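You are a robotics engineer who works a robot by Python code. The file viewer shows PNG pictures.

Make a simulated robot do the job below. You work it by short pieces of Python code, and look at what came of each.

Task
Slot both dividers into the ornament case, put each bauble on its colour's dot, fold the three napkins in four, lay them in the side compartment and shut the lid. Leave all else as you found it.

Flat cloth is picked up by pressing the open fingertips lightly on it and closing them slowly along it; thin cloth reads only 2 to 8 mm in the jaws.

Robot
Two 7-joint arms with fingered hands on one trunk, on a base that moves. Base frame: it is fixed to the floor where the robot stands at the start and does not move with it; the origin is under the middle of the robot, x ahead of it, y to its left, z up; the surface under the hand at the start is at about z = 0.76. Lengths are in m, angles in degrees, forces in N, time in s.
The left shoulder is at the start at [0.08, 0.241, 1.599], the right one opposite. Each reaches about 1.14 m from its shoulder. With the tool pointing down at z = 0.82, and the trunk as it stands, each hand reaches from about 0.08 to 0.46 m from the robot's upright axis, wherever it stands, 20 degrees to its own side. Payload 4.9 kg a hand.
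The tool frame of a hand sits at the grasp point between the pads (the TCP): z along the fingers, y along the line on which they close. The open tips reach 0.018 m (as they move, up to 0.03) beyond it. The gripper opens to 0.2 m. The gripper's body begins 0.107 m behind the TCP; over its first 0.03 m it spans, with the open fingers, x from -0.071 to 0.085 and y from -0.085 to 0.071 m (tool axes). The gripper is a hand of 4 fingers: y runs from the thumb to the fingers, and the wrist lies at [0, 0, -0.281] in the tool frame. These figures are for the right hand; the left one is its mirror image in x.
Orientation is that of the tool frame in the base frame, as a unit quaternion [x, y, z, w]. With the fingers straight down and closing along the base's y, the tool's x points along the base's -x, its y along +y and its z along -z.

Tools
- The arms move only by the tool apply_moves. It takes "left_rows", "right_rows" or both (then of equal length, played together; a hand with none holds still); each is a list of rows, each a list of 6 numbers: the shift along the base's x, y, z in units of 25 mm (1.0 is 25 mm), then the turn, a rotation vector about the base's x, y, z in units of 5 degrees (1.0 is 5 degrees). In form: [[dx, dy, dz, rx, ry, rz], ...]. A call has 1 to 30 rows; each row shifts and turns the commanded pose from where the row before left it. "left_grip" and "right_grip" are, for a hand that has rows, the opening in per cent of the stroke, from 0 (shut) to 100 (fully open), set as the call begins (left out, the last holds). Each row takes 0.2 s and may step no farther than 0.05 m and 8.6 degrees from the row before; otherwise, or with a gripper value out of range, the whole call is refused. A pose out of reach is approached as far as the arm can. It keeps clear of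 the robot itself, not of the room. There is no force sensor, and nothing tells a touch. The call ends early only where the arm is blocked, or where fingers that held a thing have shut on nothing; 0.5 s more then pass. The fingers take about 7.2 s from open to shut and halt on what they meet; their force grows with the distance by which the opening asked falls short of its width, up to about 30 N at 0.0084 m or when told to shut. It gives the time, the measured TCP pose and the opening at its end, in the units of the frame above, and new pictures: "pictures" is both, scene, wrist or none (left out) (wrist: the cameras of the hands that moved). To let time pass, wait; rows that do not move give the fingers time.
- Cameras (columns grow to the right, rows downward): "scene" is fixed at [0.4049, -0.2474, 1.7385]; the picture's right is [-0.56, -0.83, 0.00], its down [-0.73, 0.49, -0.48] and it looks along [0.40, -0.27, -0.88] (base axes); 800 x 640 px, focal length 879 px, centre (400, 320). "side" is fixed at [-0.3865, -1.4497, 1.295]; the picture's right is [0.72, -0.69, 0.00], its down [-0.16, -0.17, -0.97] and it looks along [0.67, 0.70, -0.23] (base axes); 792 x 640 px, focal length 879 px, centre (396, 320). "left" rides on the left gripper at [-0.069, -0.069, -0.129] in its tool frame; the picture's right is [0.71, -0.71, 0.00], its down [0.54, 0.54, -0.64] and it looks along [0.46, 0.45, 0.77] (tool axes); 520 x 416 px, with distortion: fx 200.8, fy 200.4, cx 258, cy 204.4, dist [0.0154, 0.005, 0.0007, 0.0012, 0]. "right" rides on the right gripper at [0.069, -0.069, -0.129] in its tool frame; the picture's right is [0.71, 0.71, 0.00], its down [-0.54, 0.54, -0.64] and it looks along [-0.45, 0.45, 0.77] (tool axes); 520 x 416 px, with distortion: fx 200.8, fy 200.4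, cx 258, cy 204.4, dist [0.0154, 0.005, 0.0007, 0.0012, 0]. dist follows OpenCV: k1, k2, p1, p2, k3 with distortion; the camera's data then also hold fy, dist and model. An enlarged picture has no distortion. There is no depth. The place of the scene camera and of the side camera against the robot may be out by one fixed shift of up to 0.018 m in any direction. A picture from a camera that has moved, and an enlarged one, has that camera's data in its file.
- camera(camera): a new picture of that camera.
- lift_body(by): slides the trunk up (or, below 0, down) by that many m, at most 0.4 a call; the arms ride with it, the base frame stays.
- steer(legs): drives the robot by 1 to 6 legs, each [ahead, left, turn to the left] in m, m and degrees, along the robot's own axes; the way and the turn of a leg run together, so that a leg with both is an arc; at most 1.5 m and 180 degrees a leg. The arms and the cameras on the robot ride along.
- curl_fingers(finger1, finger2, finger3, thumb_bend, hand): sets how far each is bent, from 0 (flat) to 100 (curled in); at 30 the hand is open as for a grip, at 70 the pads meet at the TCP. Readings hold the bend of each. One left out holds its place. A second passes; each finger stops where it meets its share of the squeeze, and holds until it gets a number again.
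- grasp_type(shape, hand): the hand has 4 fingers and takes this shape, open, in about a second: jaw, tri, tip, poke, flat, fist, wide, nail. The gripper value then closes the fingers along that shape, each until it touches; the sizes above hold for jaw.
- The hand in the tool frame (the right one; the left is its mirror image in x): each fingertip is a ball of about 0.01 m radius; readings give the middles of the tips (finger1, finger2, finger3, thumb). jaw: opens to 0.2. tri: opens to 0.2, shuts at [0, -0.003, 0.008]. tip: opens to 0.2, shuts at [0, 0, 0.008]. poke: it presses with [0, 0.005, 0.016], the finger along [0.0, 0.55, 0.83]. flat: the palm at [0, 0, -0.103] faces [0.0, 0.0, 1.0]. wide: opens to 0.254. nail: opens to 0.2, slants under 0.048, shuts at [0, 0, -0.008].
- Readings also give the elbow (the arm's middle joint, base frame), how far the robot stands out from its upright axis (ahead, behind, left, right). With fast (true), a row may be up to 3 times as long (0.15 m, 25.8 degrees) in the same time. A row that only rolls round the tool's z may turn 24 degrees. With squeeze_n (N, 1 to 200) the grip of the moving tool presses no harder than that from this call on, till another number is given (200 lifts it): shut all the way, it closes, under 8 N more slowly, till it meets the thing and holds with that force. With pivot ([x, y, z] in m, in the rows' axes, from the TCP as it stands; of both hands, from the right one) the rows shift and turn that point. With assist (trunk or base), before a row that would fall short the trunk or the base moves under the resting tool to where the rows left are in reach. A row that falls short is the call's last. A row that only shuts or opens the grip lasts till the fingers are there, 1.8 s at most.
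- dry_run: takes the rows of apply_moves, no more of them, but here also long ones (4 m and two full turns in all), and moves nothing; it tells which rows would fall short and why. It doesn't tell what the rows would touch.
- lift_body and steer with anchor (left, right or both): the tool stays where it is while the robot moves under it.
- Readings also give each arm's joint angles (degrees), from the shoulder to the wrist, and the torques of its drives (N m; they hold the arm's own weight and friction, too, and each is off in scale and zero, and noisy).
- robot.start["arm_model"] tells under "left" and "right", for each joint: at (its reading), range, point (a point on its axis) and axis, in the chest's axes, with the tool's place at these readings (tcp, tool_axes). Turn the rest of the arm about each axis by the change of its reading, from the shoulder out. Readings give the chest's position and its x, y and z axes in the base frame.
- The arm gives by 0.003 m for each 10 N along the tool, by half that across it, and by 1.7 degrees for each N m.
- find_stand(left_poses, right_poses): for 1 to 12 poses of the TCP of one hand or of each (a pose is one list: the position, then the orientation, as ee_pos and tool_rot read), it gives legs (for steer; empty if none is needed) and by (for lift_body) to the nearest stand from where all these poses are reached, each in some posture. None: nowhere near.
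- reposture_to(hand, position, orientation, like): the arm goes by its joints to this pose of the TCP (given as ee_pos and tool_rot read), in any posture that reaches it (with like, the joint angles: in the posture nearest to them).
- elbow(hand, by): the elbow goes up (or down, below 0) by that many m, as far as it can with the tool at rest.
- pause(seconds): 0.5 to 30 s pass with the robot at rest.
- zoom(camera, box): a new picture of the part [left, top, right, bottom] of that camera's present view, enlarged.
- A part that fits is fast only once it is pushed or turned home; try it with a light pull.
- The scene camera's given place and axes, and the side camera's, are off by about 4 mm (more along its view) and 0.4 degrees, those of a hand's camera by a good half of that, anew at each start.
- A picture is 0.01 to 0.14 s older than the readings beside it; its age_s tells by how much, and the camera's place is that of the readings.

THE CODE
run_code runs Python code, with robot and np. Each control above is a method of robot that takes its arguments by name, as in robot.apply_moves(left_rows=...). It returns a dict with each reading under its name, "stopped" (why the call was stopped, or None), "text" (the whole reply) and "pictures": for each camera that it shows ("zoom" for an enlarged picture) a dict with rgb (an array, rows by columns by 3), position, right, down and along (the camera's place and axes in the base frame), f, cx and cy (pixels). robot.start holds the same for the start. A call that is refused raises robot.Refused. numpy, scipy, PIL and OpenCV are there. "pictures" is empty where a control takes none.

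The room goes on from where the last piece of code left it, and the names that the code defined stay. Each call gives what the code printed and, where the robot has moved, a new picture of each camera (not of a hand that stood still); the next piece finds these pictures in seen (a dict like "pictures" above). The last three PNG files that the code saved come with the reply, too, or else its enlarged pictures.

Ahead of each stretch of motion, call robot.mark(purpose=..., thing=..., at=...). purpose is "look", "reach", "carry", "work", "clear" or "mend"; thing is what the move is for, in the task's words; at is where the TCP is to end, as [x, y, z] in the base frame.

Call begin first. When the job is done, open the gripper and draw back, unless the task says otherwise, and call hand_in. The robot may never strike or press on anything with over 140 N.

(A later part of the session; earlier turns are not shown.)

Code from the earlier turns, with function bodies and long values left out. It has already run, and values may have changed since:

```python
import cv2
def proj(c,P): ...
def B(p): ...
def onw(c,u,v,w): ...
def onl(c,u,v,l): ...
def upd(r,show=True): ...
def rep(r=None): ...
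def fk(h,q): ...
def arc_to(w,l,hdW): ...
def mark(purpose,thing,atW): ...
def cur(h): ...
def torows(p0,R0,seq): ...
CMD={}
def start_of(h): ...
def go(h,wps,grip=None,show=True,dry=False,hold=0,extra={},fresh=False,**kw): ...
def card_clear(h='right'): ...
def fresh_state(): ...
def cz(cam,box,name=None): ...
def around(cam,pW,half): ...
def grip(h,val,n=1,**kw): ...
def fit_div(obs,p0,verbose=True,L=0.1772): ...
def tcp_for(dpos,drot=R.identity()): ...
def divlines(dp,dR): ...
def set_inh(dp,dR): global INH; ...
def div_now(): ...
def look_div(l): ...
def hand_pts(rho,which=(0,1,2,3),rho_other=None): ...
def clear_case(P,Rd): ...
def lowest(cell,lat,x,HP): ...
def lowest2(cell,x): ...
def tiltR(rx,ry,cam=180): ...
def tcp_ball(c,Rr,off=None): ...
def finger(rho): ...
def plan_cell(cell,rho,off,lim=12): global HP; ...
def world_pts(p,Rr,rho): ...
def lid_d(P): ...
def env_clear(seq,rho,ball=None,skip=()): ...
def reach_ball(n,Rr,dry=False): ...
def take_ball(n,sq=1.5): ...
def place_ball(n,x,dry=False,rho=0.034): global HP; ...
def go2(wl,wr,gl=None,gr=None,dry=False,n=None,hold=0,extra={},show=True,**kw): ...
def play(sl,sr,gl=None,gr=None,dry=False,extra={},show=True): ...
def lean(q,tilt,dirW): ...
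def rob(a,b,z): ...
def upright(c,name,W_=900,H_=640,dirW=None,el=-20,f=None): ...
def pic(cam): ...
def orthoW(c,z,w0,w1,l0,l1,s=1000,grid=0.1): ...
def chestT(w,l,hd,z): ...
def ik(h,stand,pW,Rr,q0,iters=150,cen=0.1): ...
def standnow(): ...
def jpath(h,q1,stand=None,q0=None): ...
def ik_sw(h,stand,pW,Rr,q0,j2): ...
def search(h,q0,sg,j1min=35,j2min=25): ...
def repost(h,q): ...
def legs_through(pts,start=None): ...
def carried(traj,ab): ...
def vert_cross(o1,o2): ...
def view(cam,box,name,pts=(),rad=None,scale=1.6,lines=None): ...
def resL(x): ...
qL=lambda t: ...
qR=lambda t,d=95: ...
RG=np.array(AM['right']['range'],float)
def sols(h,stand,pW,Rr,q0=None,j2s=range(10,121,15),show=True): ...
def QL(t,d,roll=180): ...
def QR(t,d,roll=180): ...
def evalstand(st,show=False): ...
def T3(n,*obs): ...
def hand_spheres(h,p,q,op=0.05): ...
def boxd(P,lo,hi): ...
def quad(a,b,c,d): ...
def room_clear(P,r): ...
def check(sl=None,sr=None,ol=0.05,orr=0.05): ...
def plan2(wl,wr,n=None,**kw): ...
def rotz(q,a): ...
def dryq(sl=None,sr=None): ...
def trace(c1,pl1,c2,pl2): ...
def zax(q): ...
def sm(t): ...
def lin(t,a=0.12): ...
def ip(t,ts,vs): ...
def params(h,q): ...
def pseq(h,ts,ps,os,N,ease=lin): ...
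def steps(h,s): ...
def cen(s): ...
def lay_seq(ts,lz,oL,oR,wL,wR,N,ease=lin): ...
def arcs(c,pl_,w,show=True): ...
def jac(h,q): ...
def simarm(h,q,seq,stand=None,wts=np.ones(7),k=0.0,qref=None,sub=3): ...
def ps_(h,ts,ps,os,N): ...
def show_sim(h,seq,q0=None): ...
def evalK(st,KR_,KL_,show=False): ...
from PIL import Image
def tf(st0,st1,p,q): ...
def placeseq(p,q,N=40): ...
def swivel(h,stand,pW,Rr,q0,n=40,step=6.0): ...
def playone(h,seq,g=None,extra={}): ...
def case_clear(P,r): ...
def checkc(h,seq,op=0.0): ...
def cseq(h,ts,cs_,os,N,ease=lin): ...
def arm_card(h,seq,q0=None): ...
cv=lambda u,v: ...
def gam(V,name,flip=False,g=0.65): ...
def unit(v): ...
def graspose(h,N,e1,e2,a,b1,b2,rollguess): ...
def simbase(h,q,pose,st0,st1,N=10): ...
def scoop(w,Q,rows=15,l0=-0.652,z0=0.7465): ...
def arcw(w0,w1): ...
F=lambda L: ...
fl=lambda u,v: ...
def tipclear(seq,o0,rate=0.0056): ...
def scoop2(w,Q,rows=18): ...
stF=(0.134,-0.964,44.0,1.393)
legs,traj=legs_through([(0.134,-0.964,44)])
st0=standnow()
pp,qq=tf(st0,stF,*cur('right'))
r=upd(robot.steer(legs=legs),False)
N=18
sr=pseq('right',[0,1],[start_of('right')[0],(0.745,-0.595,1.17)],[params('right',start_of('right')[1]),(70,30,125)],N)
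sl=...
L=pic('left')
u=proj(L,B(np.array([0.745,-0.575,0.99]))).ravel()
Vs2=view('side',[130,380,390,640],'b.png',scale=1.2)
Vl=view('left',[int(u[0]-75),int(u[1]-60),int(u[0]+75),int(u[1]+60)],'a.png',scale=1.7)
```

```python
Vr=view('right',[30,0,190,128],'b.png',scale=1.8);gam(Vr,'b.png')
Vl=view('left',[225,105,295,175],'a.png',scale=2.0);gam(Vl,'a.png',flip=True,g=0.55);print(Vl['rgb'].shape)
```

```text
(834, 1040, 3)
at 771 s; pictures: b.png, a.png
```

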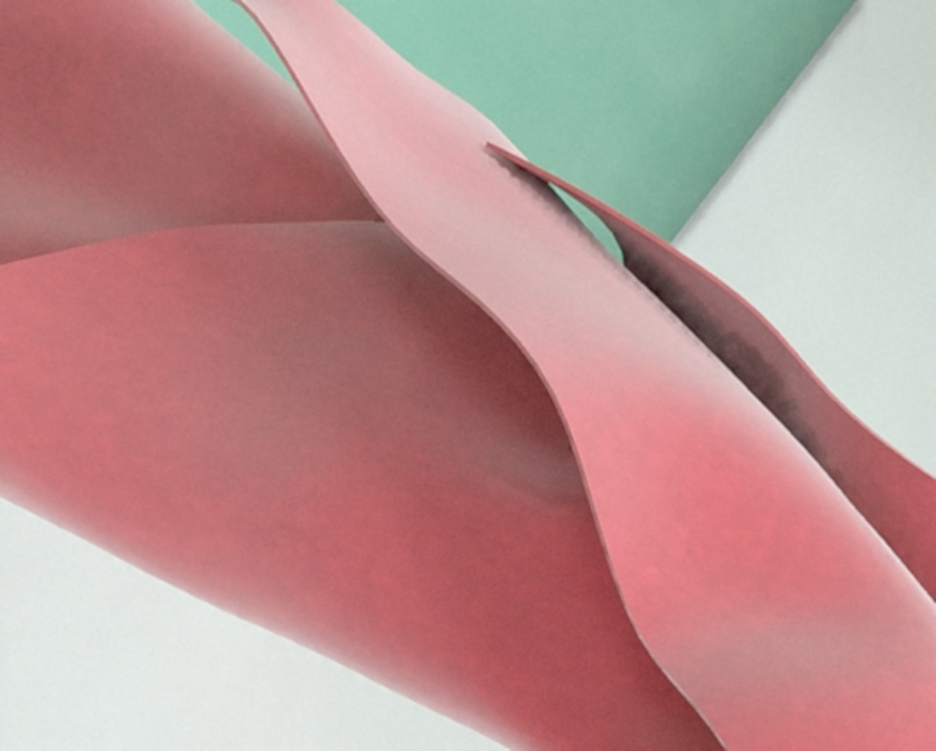

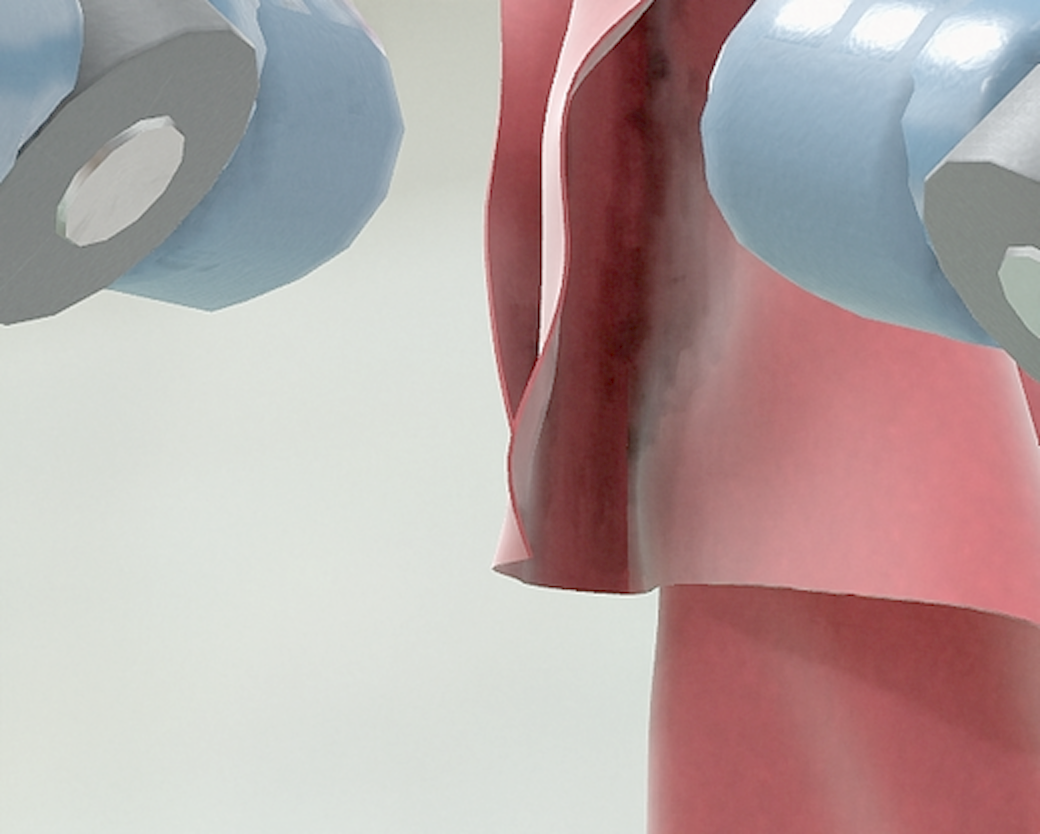

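```python
def flp(V,u,v): return (V['rgb'].shape[1]-1-u,V['rgb'].shape[0]-1-v)
hemR=[(232,0),(262,28),(300,90),(345,160),(390,222),(450,278),(510,328),(550,390),(580,480),(620,590),(645,645),(720,745)]
hu=trace(Vl,[flp(Vl,*p) for p in[(518,520),(508,460),(520,410),(550,335),(566,250),(566,120),(600,45)]],Vr,hemR)
print('B');hb=trace(Vl,[flp(Vl,*p) for p in[(512,425),(495,330),(486,220),(500,100)]],Vr,[(486,144),(550,175),(620,215),(700,270),(770,335),(850,415),(935,478)])
print('Btip',onl(Vr,486,144,-0.562).round(3),onl(Vr,486,144,-0.555).round(3))
for w in(0.74,0.748,0.756):print('A',onw(Vl,*flp(Vl,530,557),w).round(4),'bend',onw(Vl,*flp(Vl,493,569),w+0.014).round(4))
```

```text
(521, 313) [ 0.747  -0.5707  0.9768] 0.2
(531, 373) [ 0.7419 -0.5716  0.9833] 0.0
(519, 423) [ 0.7426 -0.5731  0.9901] 0.0
(489, 498) [ 0.7436 -0.5771  1.0003] 0.1
(473, 583) [ 0.7435 -0.5798  1.0121] 0.0
(473, 713) [ 0.7413 -0.581   1.031 ] 0.0
(439, 788) [ 0.7416 -0.5865  1.0419] 0.1
B
(527, 408) [ 0.762  -0.5615  0.9956] 0.1
(544, 503) [ 0.7653 -0.5565  1.0118] 0.0
(553, 613) [ 0.7635 -0.5556  1.0289] 0.0
(539, 733) [ 0.7655 -0.5568  1.05  ] 0.0
Btip [ 0.76  -0.562  0.998] [ 0.799 -0.555  0.962]
A [ 0.74   -0.5761  0.9695] bend [ 0.754  -0.5629  0.9731]
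A [ 0.748  -0.5718  0.972 ] bend [ 0.762  -0.5585  0.9756]
A [ 0.756  -0.5676  0.9746] bend [ 0.77   -0.5541  0.9781]
at 771 s; pictures: none, as the robot has not moved
```

```python
cA=np.array([0.753,-0.567,0.989]);oA=(103,33,180);zA=zax(QL(*oA));print(zA)
sl=cseq('left',[0,0.6,1],[cA-0.085*zA,cA-0.032*zA],[(99,32,180),oA],10)
print(steps('left',sl));check(sl,None,0.03,0);show_sim('left',sl);ok=dryq(sl,None)
if ok:
    mark('reach','red napkin',cA-0.008*zA)
    playone('left',sl,g=14)
    Vl2=view('left',[205,125,315,213],'a.png',scale=1.8);gam(Vl2,'a.png',flip=True,g=0.55)
    Vr2=view('right',[30,0,190,128],'b.png',scale=1.8);gam(Vr2,'b.png')
```

```text
[0.8172 0.5307 0.225 ]
(np.float64(0.024), np.float64(3.1))
clear: {'Ltable': (0.064, 7), 'Rshelf': (0.078, 0)}
left end [ 34.  14. -92.  90. -94. -49.  57.] elbow [ 0.09 -0.64  0.96] min margin [ 45.  79.   9.  31.  70.  48. 115.] J2 range 13.0 29.0
10 every row is in reach
ok t 777.6 left tcp [ 0.7203 -0.5883  0.9798] err mm [-0.1 -0.1 -0.2] grip 0.0283 elbow [ 0.085 -0.654  0.956] q [32.9, 12.2, -90.0, 90.3, -95.7, -47.6, 57.0] chest 1.3925
at 779 s; pictures: scene, left, side, a.png, b.png
```

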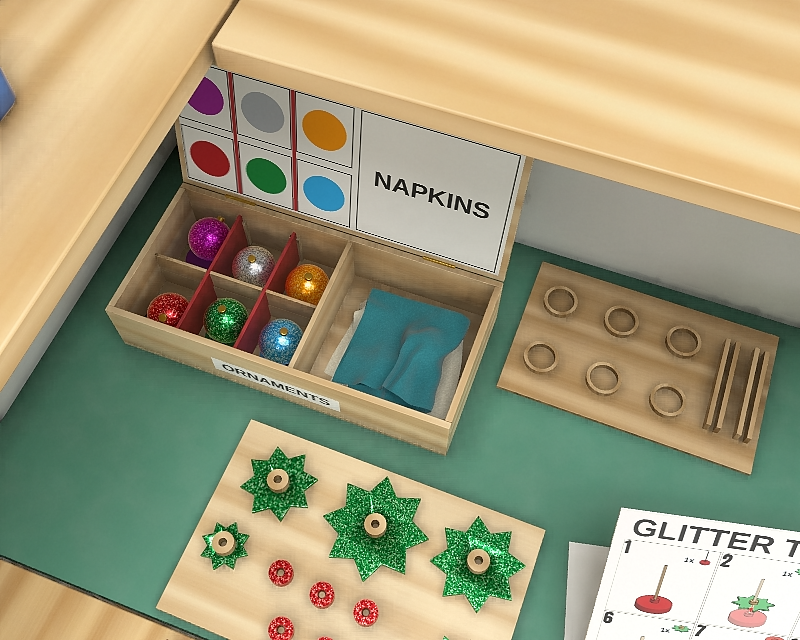

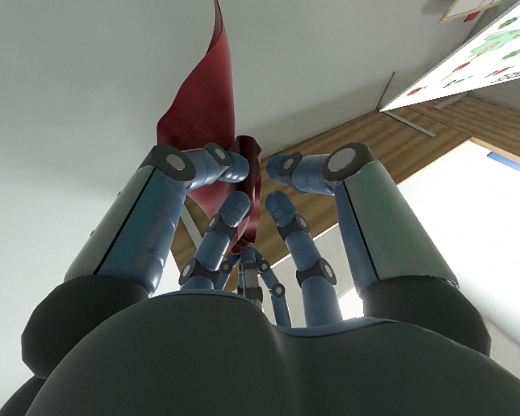

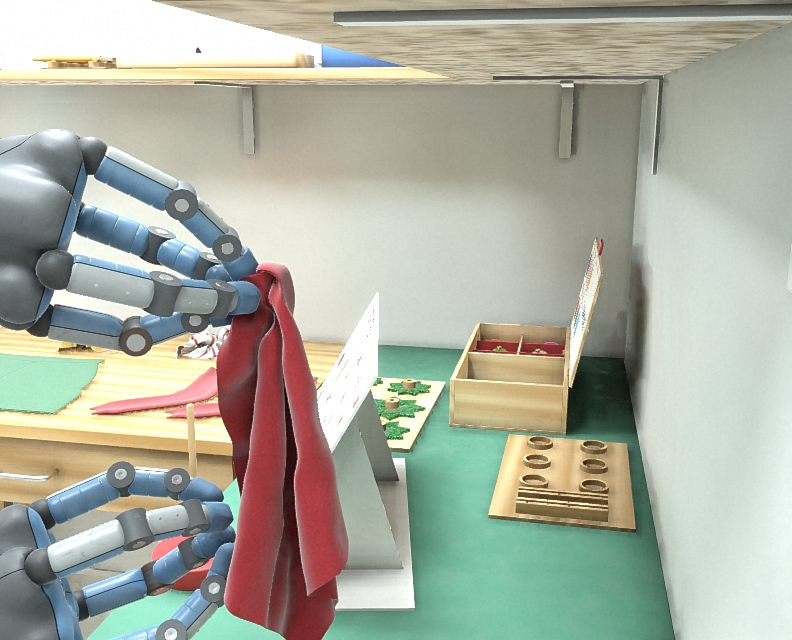

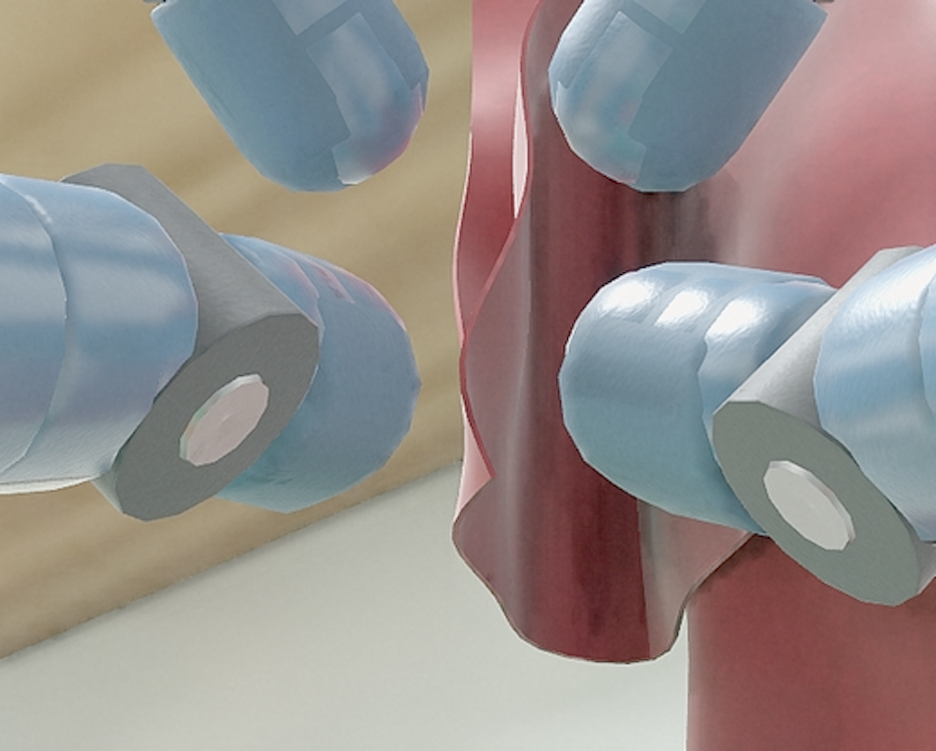

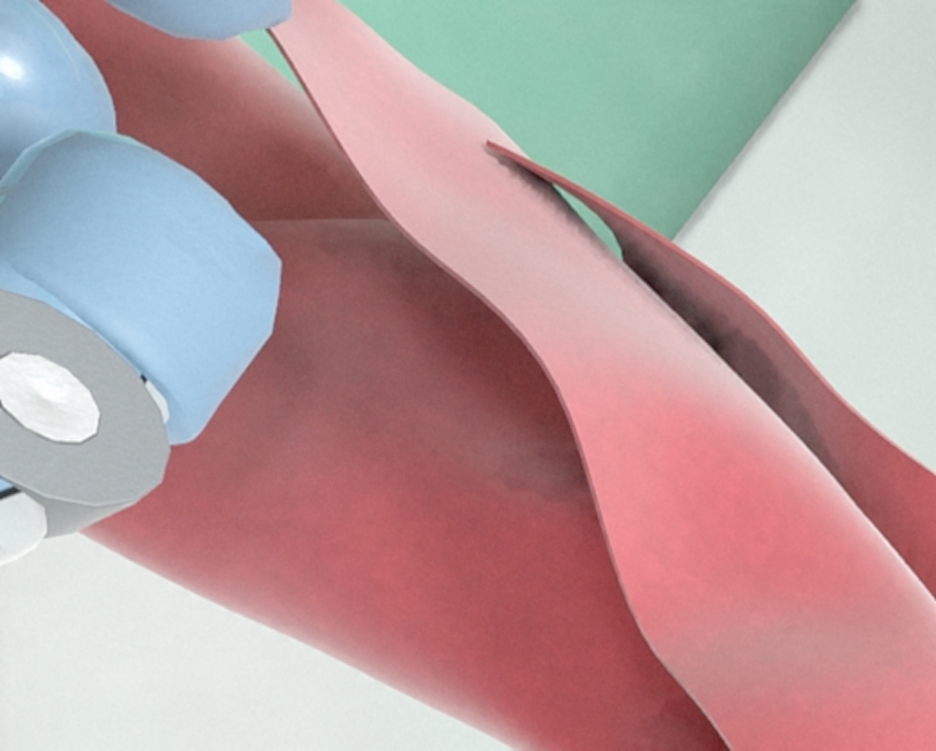

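```python
T3('A',(Vl,*flp(Vl,530,557)),(Vl2,*flp(Vl2,494,476)));T3('bend',(Vl,*flp(Vl,493,569)),(Vl2,*flp(Vl2,453,535)))
sl=cseq('left',[0,1],[cA],[oA],4,ease=lambda t:1-(1-t)**1.5)
playone('left',sl)
Vl2=view('left',[205,125,315,213],'a.png',scale=1.8);gam(Vl2,'a.png',flip=True,g=0.55)
Vr2=view('right',[30,0,190,128],'b.png',scale=1.8);gam(Vr2,'b.png')
```

```text
A [ 0.7463 -0.5726  0.9715] [0.1 0.1] d from L 0.032 R 0.199
bend [ 0.7532 -0.5633  0.9728] [0.1 0.1] d from L 0.042 R 0.199
ok t 785.1 left tcp [ 0.7457 -0.5704  0.9872] err mm [-0.7  0.9 -0. ] grip 0.0283 elbow [ 0.113 -0.628  0.966] q [23.7, 16.8, -82.8, 87.6, -91.2, -49.3, 57.0] chest 1.3925
at 787 s; pictures: scene, left, side, a.png, b.png
```

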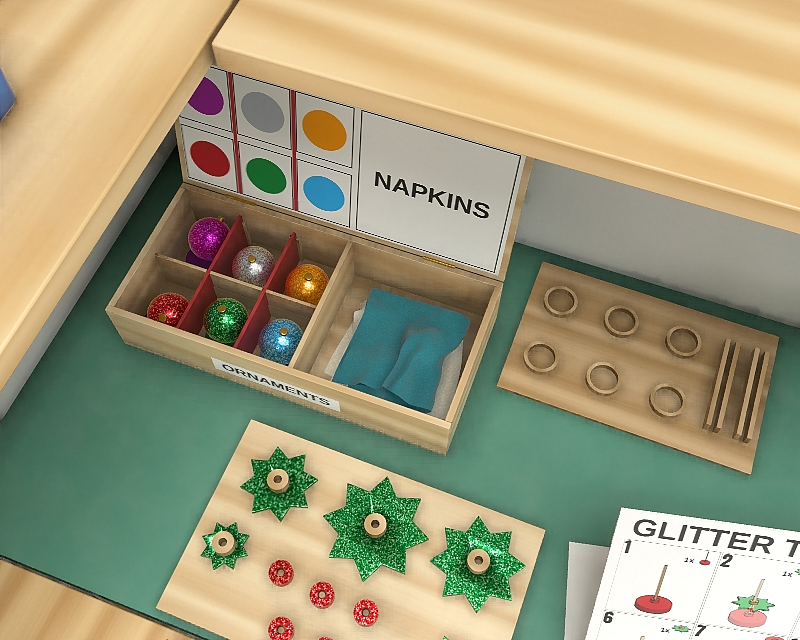

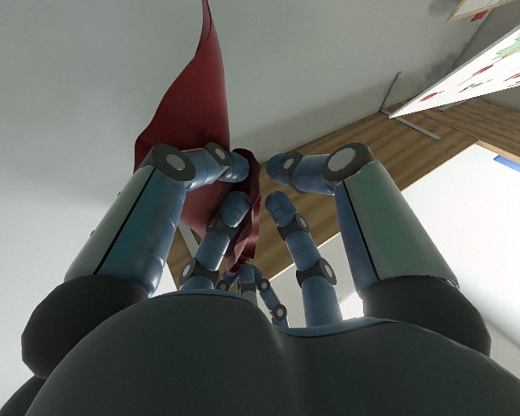

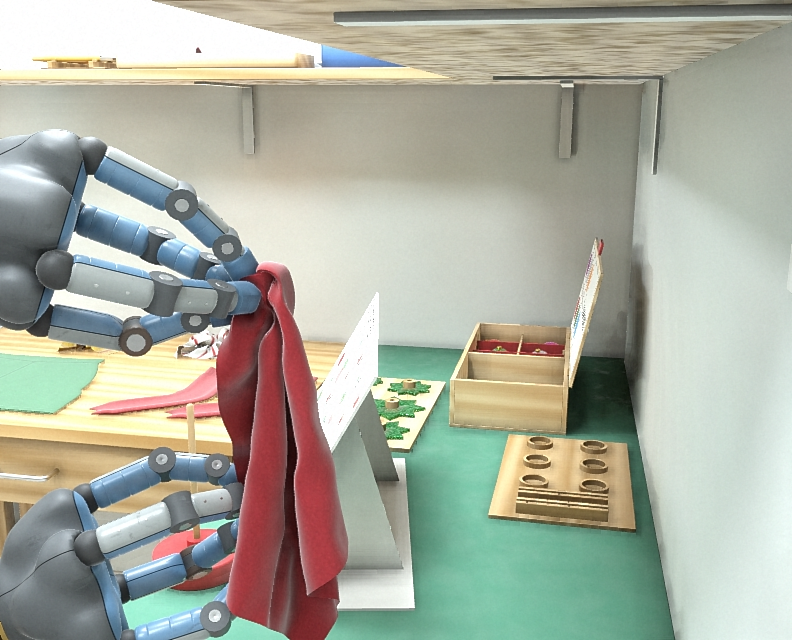

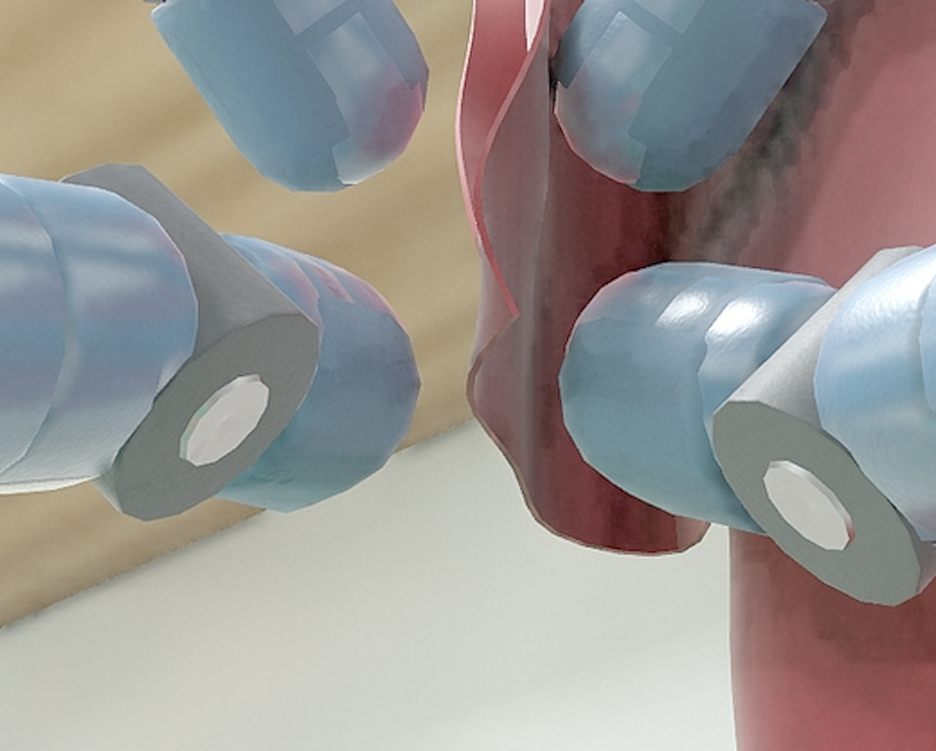

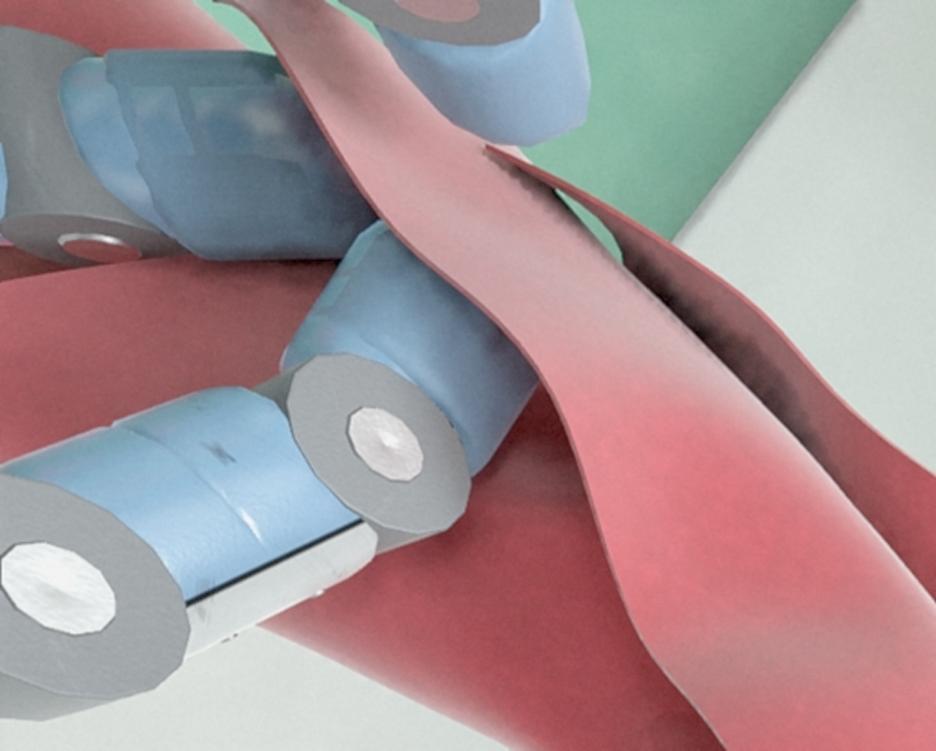

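```python
grip('left',0,n=4,squeeze_n=12)
Vl2=view('left',[215,140,305,212],'a.png',scale=1.8);gam(Vl2,'a.png',flip=True,g=0.55)
Vr2=view('right',[30,0,190,128],'b.png',scale=1.8);gam(Vr2,'b.png')
```

```text
None t 793.4 tcp [ 0.746  -0.5709  0.9871] grip 0.0 [65.0, 66.0, 65.0, 70.0] [[-0.0108, 0.0002, 0.0128], [-0.0005, 0.009, 0.0128], [0.0104, -0.0011, 0.014], [0.0001, -0.009, 0.0109]]
at 795 s; pictures: scene, left, side, a.png, b.png
```

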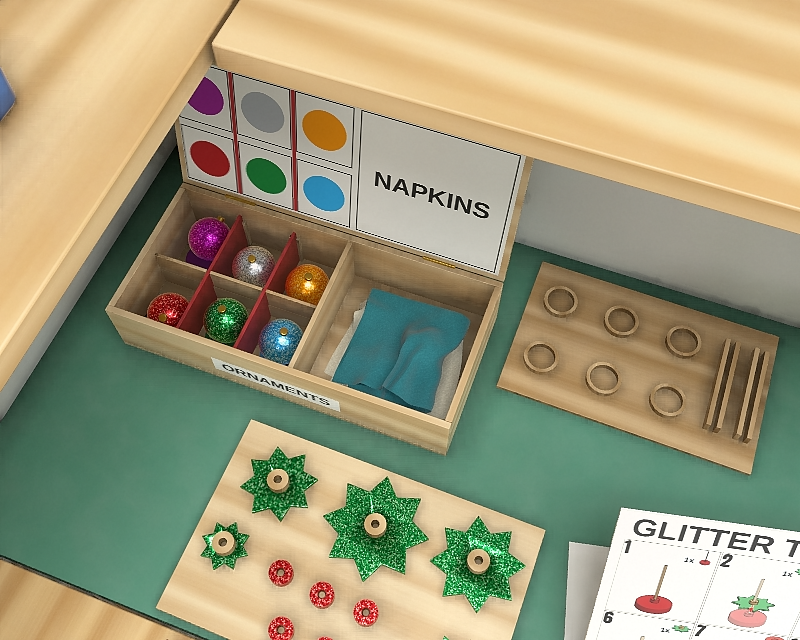

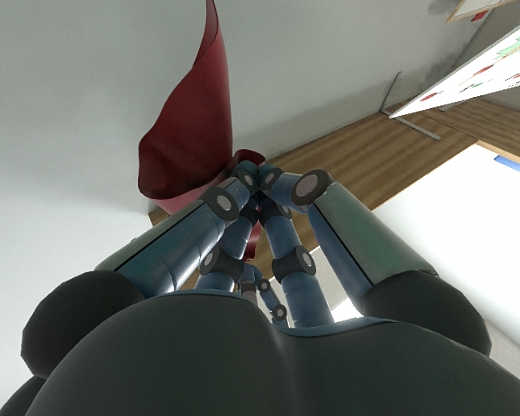

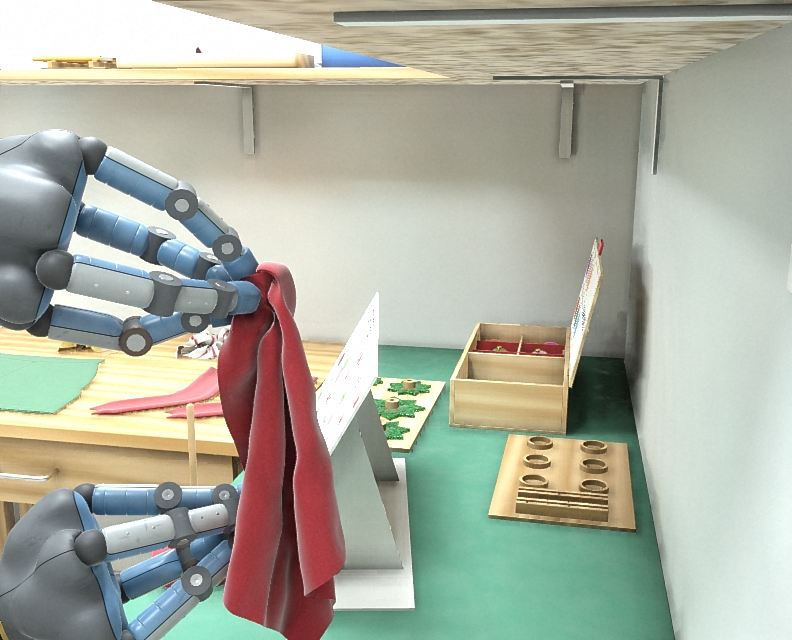

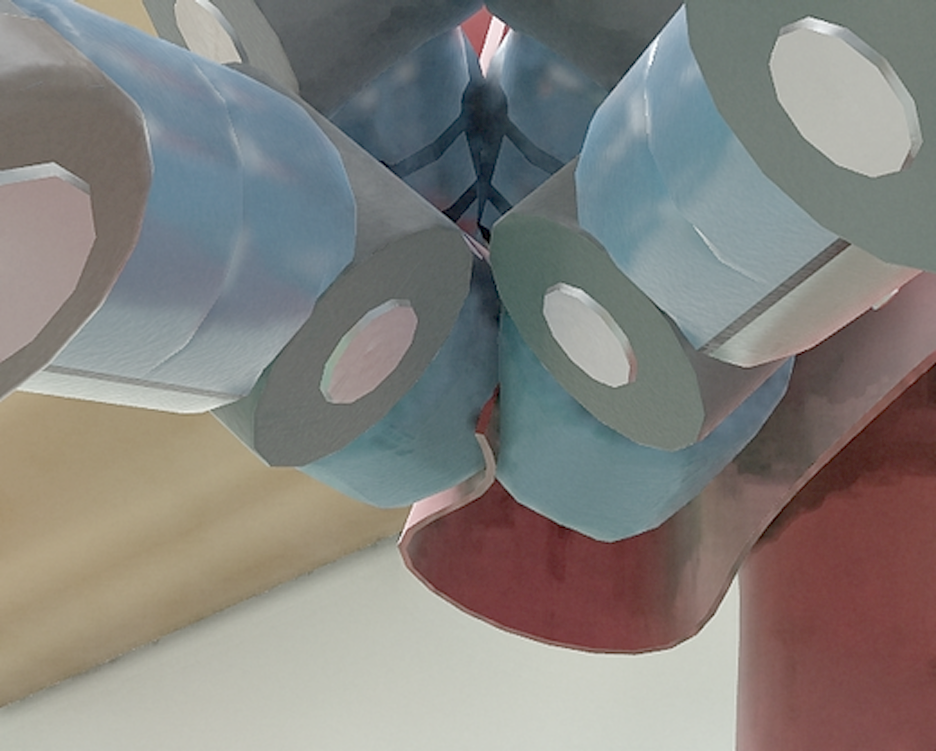

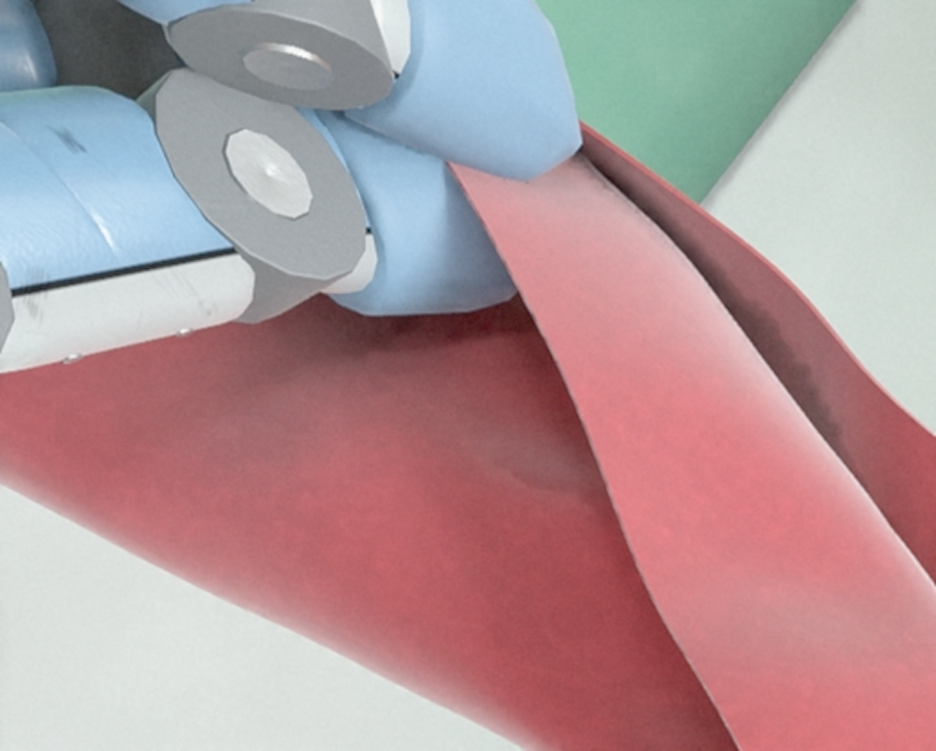

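```python
N=20
sr=pseq('right',[0,0.3,0.62,1],[start_of('right')[0],(0.785,-0.625,1.145),(0.80,-0.645,1.11),(0.795,-0.645,1.065)],[params('right',start_of('right')[1]),(72,52,115),(76,72,100),(82,82,80)],N)
sl=pseq('left',[0,0.3,0.62,1],[start_of('left')[0],(0.715,-0.565,1.005),(0.675,-0.56,1.06),(0.675,-0.57,1.145)],[params('left',start_of('left')[1]),(98,26,168),(89,18,143),(76,12,110)],N)
print([round(float(np.linalg.norm(cen(a)-cen(b))),3) for a,b in zip([start_of('left')]+sl,[start_of('right')]+sr)])
print(steps('left',sl),steps('right',sr));c=check(sl,sr,0.0,0);show_sim('left',sl);show_sim('right',sr);arm_card('right',sr);ok=dryq(sl,sr)
```

```text
[0.18, 0.179, 0.177, 0.174, 0.17, 0.167, 0.164, 0.161, 0.159, 0.158, 0.157, 0.156, 0.153, 0.147, 0.144, 0.142, 0.142, 0.144, 0.149, 0.153, 0.155]
(np.float64(0.014), np.float64(5.6)) (np.float64(0.012), np.float64(4.2))
clear: {'Ltable': (0.073, 0), 'Rshelf': (0.057, 4), 'LR': (0.065, 6)}
left end [  40.   65. -105.  130.   -9.  -63.  -39.] elbow [ 0.11 -0.34  1.19] min margin [ 48.  59.  34.  17.  73.  52. 115.] J2 range 12.0 65.0
right end [ 11.   1.  10. 117.  67. -68.  -0.] elbow [ 0.4  -1.07  0.95] min margin [ 95.  67. 137.  10.  97.  35. 140.] J2 range 1.0 9.0
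arm-card 0.489 arm-shelf 0.137
20 every row is in reach
at 795 s; pictures: scene, side
```

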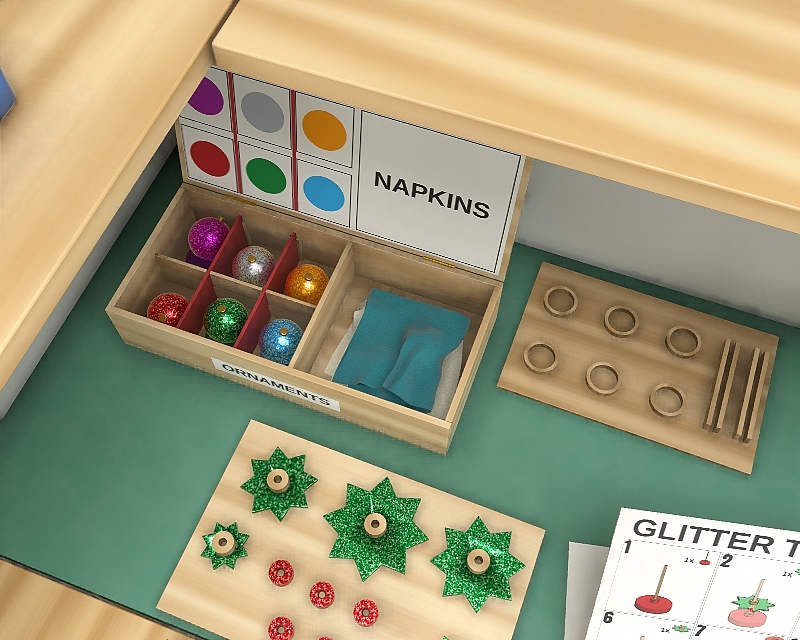

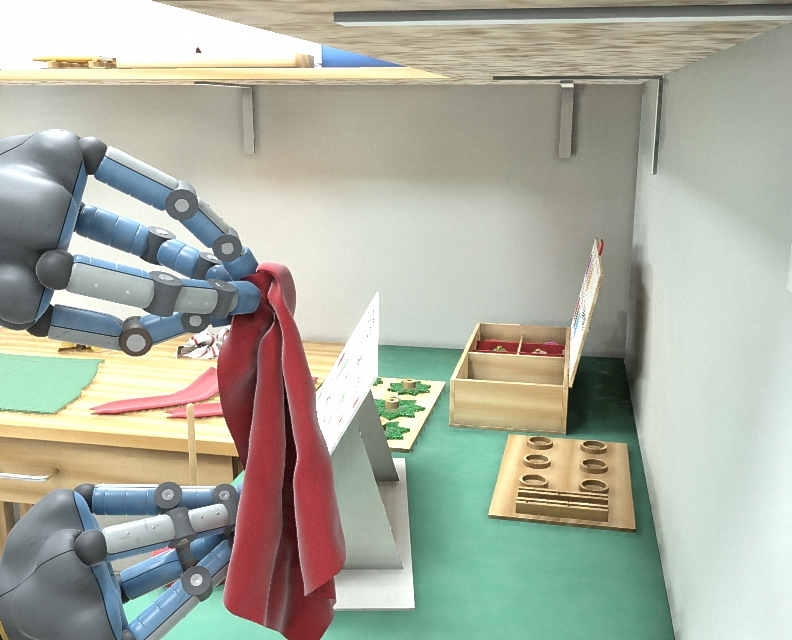

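```python
mark('work','red napkin',sl[-1][0])
play(sl,sr)
Vs2=view('side',[0,220,420,640],'b.png',scale=1.2);gam(Vs2,'b.png',g=0.6)
```

```text
ok t 799.5 chest 1.3932
  left tcp [ 0.6747 -0.5696  1.1451] err mm [-0.3  0.4  0.1] rot 0.2 grip 0.0 elbow [ 0.1   -0.349  1.179] q [40.6, 62.7, -104.2, 130.7, -9.9, -62.7, -41.1]
  right tcp [ 0.7948 -0.6451  1.0646] err mm [-0.2 -0.1 -0.4] rot 0.2 grip 0.0 elbow [ 0.397 -1.067  0.946] q [11.1, 0.2, 10.8, 118.2, 67.2, -67.9, -0.3]
at 800 s; pictures: scene, right, left, side, b.png
```

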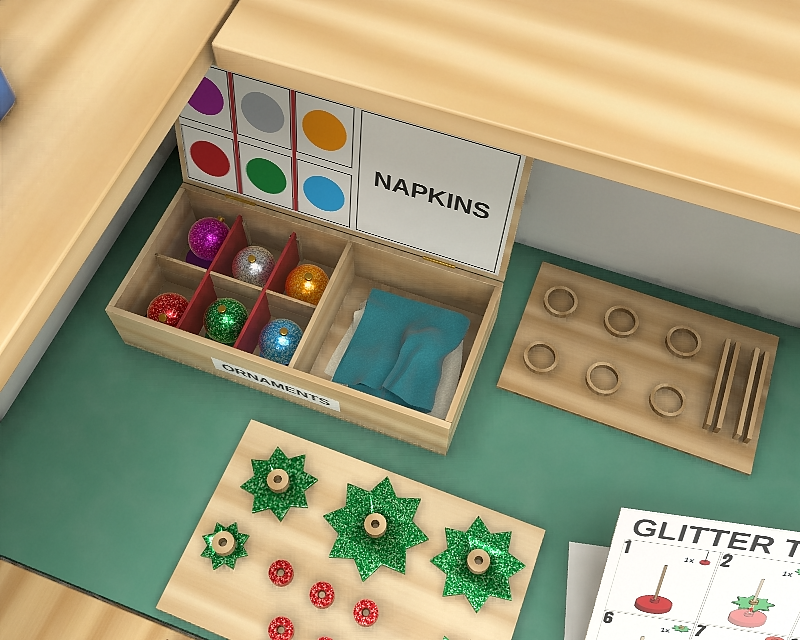

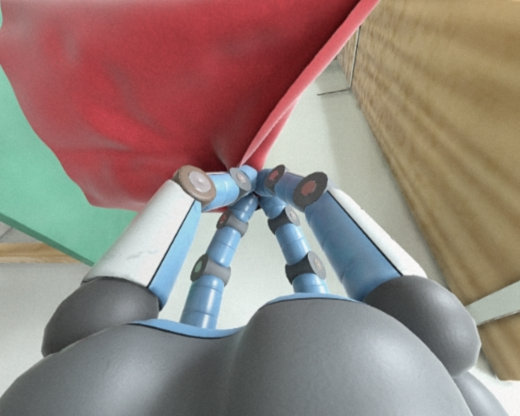

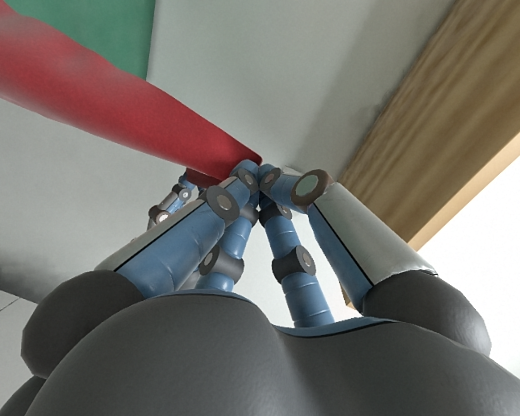

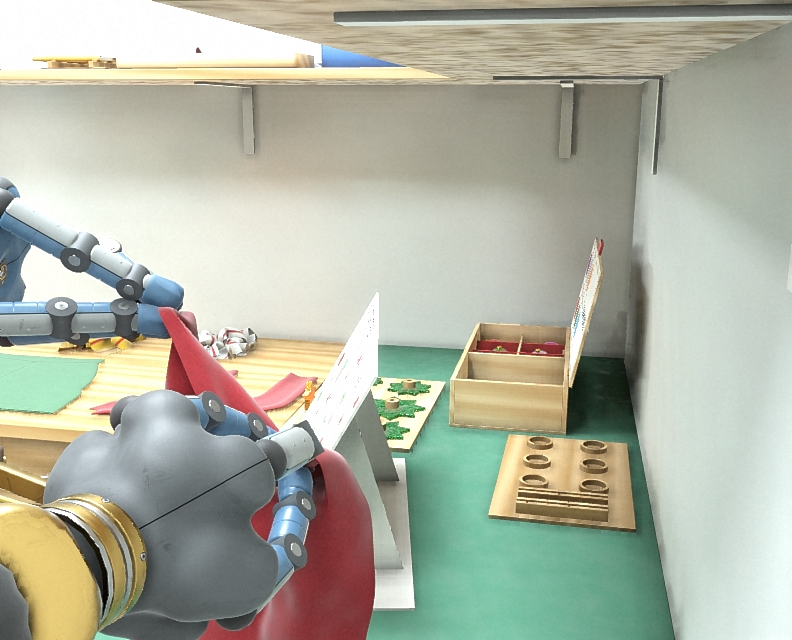

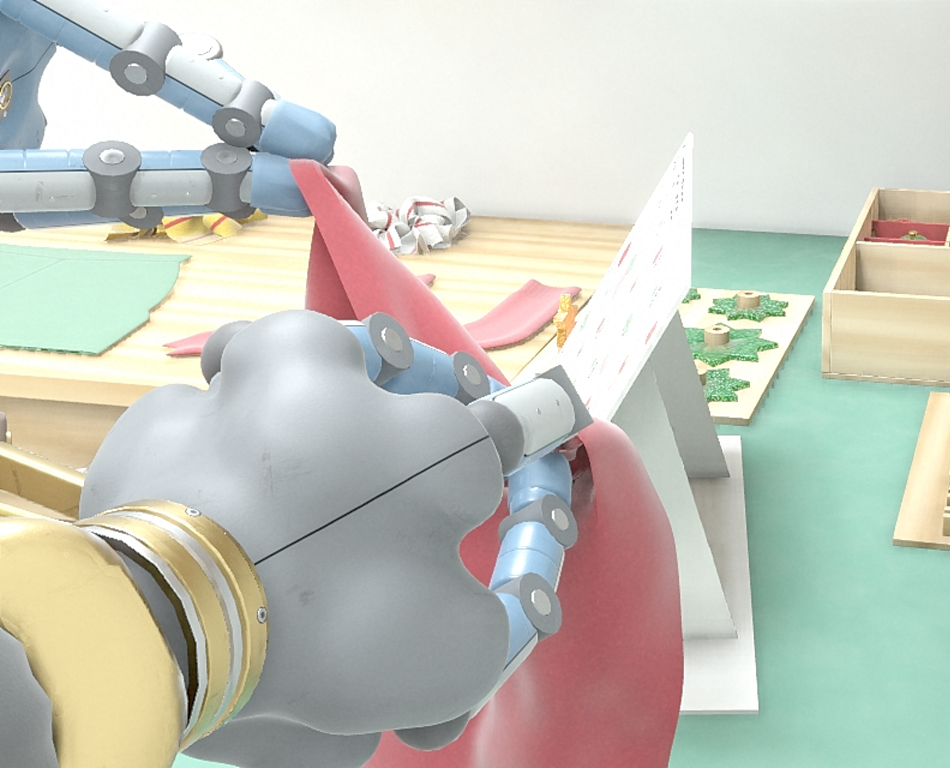

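```python
N=20
sr=pseq('right',[0,0.25,0.6,1],[start_of('right')[0],(0.785,-0.652,1.045),(0.755,-0.72,0.99),(0.69,-0.755,0.93)],[params('right',start_of('right')[1]),(84,82,74),(92,84,40),(102,84,0)],N)
sl=pseq('left',[0,0.25,1],[start_of('left')[0],(0.682,-0.57,1.155),(0.715,-0.57,1.19)],[params('left',start_of('left')[1]),(70,11,100),(45,8,50)],N)
print(steps('left',sl),steps('right',sr));c=check(sl,sr,0.0,0.036);show_sim('left',sl);show_sim('right',sr);ok=dryq(sl,sr)
if ok and min(v[0] for v in c.values())>0.02:
    mark('reach','red napkin',(0.69,-0.62,0.95))
    play(sl,sr,gr=18)
    upd(robot.pause(seconds=1.0),False)
    R_=pic('right');Image.fromarray(cv2.resize(R_['rgb'],None,fx=2,fy=2,interpolation=cv2.INTER_CUBIC)).save('a.png')
    Vs2=view('side',[60,200,400,640],'b.png',scale=1.2);gam(Vs2,'b.png',g=0.6)
```

```text
(np.float64(0.004), np.float64(5.1)) (np.float64(0.018), np.float64(6.8))
clear: {'Lshelf': (0.059, 19)}
left end [  25.  112. -107.  118.   53.  -47.  -94.] elbow [ 0.21 -0.36  1.55] min margin [ 66.  12.  40.  17. 111.  51.  78.] J2 range 63.0 112.0
right end [ 16. -18.  11. 102. 109. -69.  34.] elbow [ 0.27 -1.14  0.96] min margin [ 91.  48. 134.  30.  55.  46. 138.] J2 range -18.0 1.0
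20 every row is in reach
ok t 806.2 chest 1.3923
  left tcp [ 0.7149 -0.5691  1.1901] err mm [-0.1  0.9  0.1] rot 0.4 grip 0.0 elbow [ 0.211 -0.35   1.524] q [25.6, 108.3, -103.1, 118.7, 53.2, -50.1, -96.7]
  right tcp [ 0.6902 -0.7551  0.9291] err mm [ 0.2 -0.1 -0.9] rot 0.3 grip 0.036 elbow [ 0.267 -1.14   0.956] q [16.5, -18.9, 11.6, 102.6, 109.1, -69.7, 33.8]
at 809 s; pictures: scene, right, left, side, a.png, b.png
```

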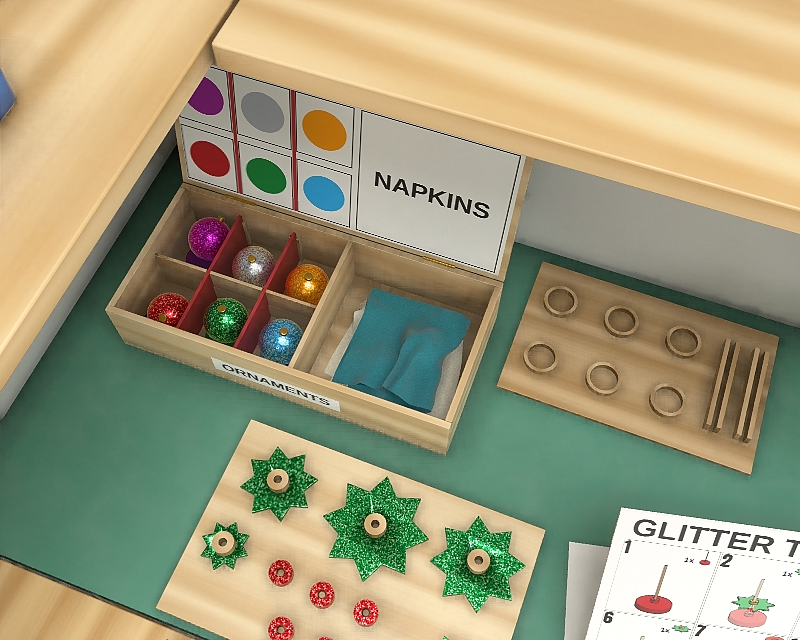

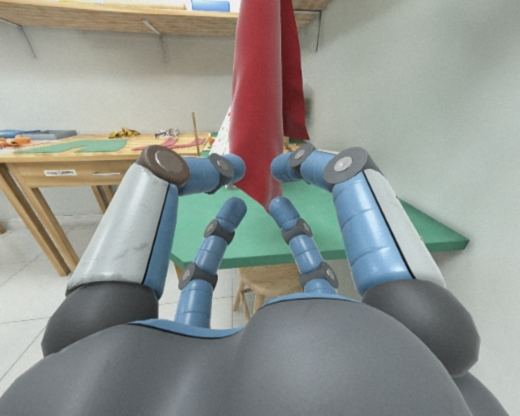

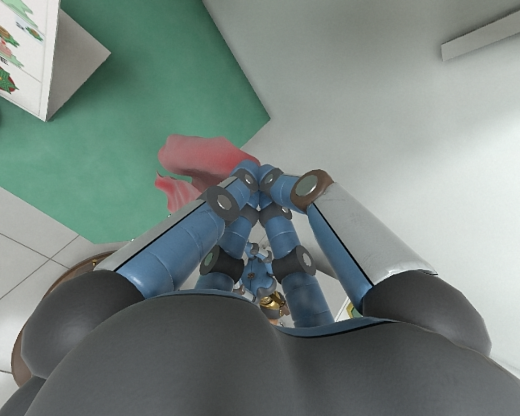

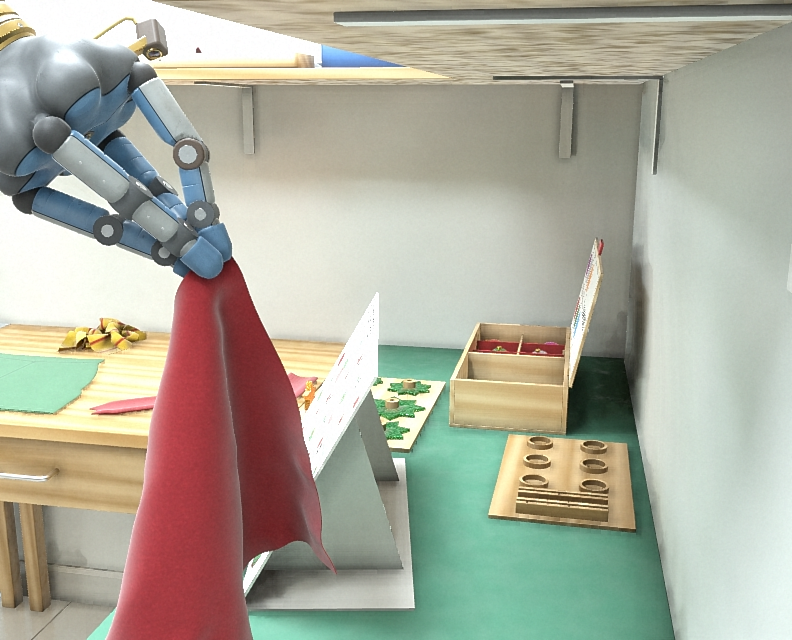

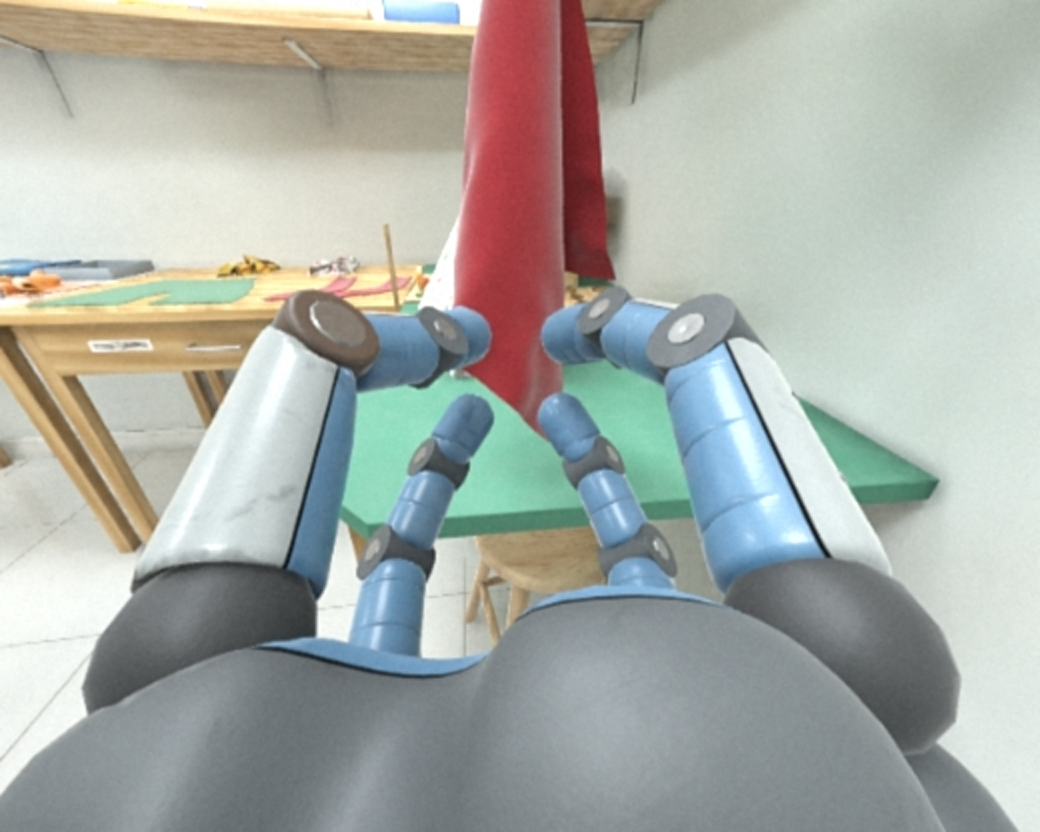

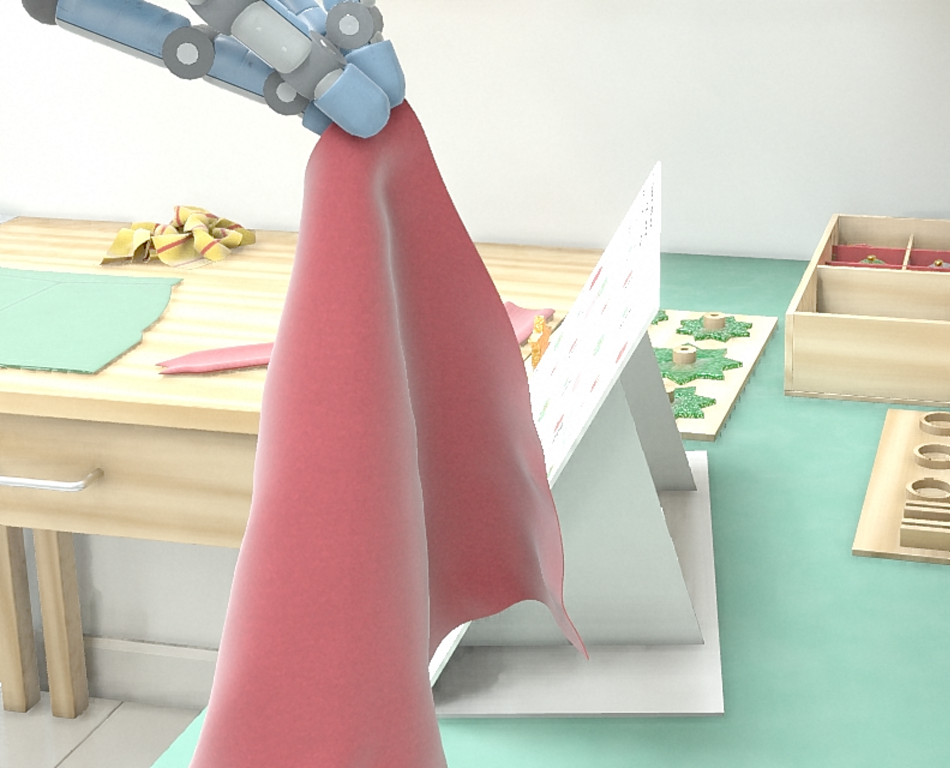

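```python
Vl=view('left',[135,115,275,227],'a.png',scale=1.8);gam(Vl,'a.png',g=0.6)
Vr=view('right',[200,0,340,230],'b.png',scale=1.8);gam(Vr,'b.png',g=0.6)
Vs2=view('side',[230,420,370,600],'c.png',scale=1.0);gam(Vs2,'c.png',g=0.6)
print(Vl['rgb'].shape,Vr['rgb'].shape,Vs2['rgb'].shape)
print(RG)
```

```text
(751, 936, 3) (751, 936, 3) (640, 792, 3)
[[-107.  107.]
 [ -66.  124.]
 [-147.  147.]
 [   2.  147.]
 [-164.  164.]
 [-115.  115.]
 [-172.  172.]]
at 815 s; pictures: a.png, b.png, c.png
```

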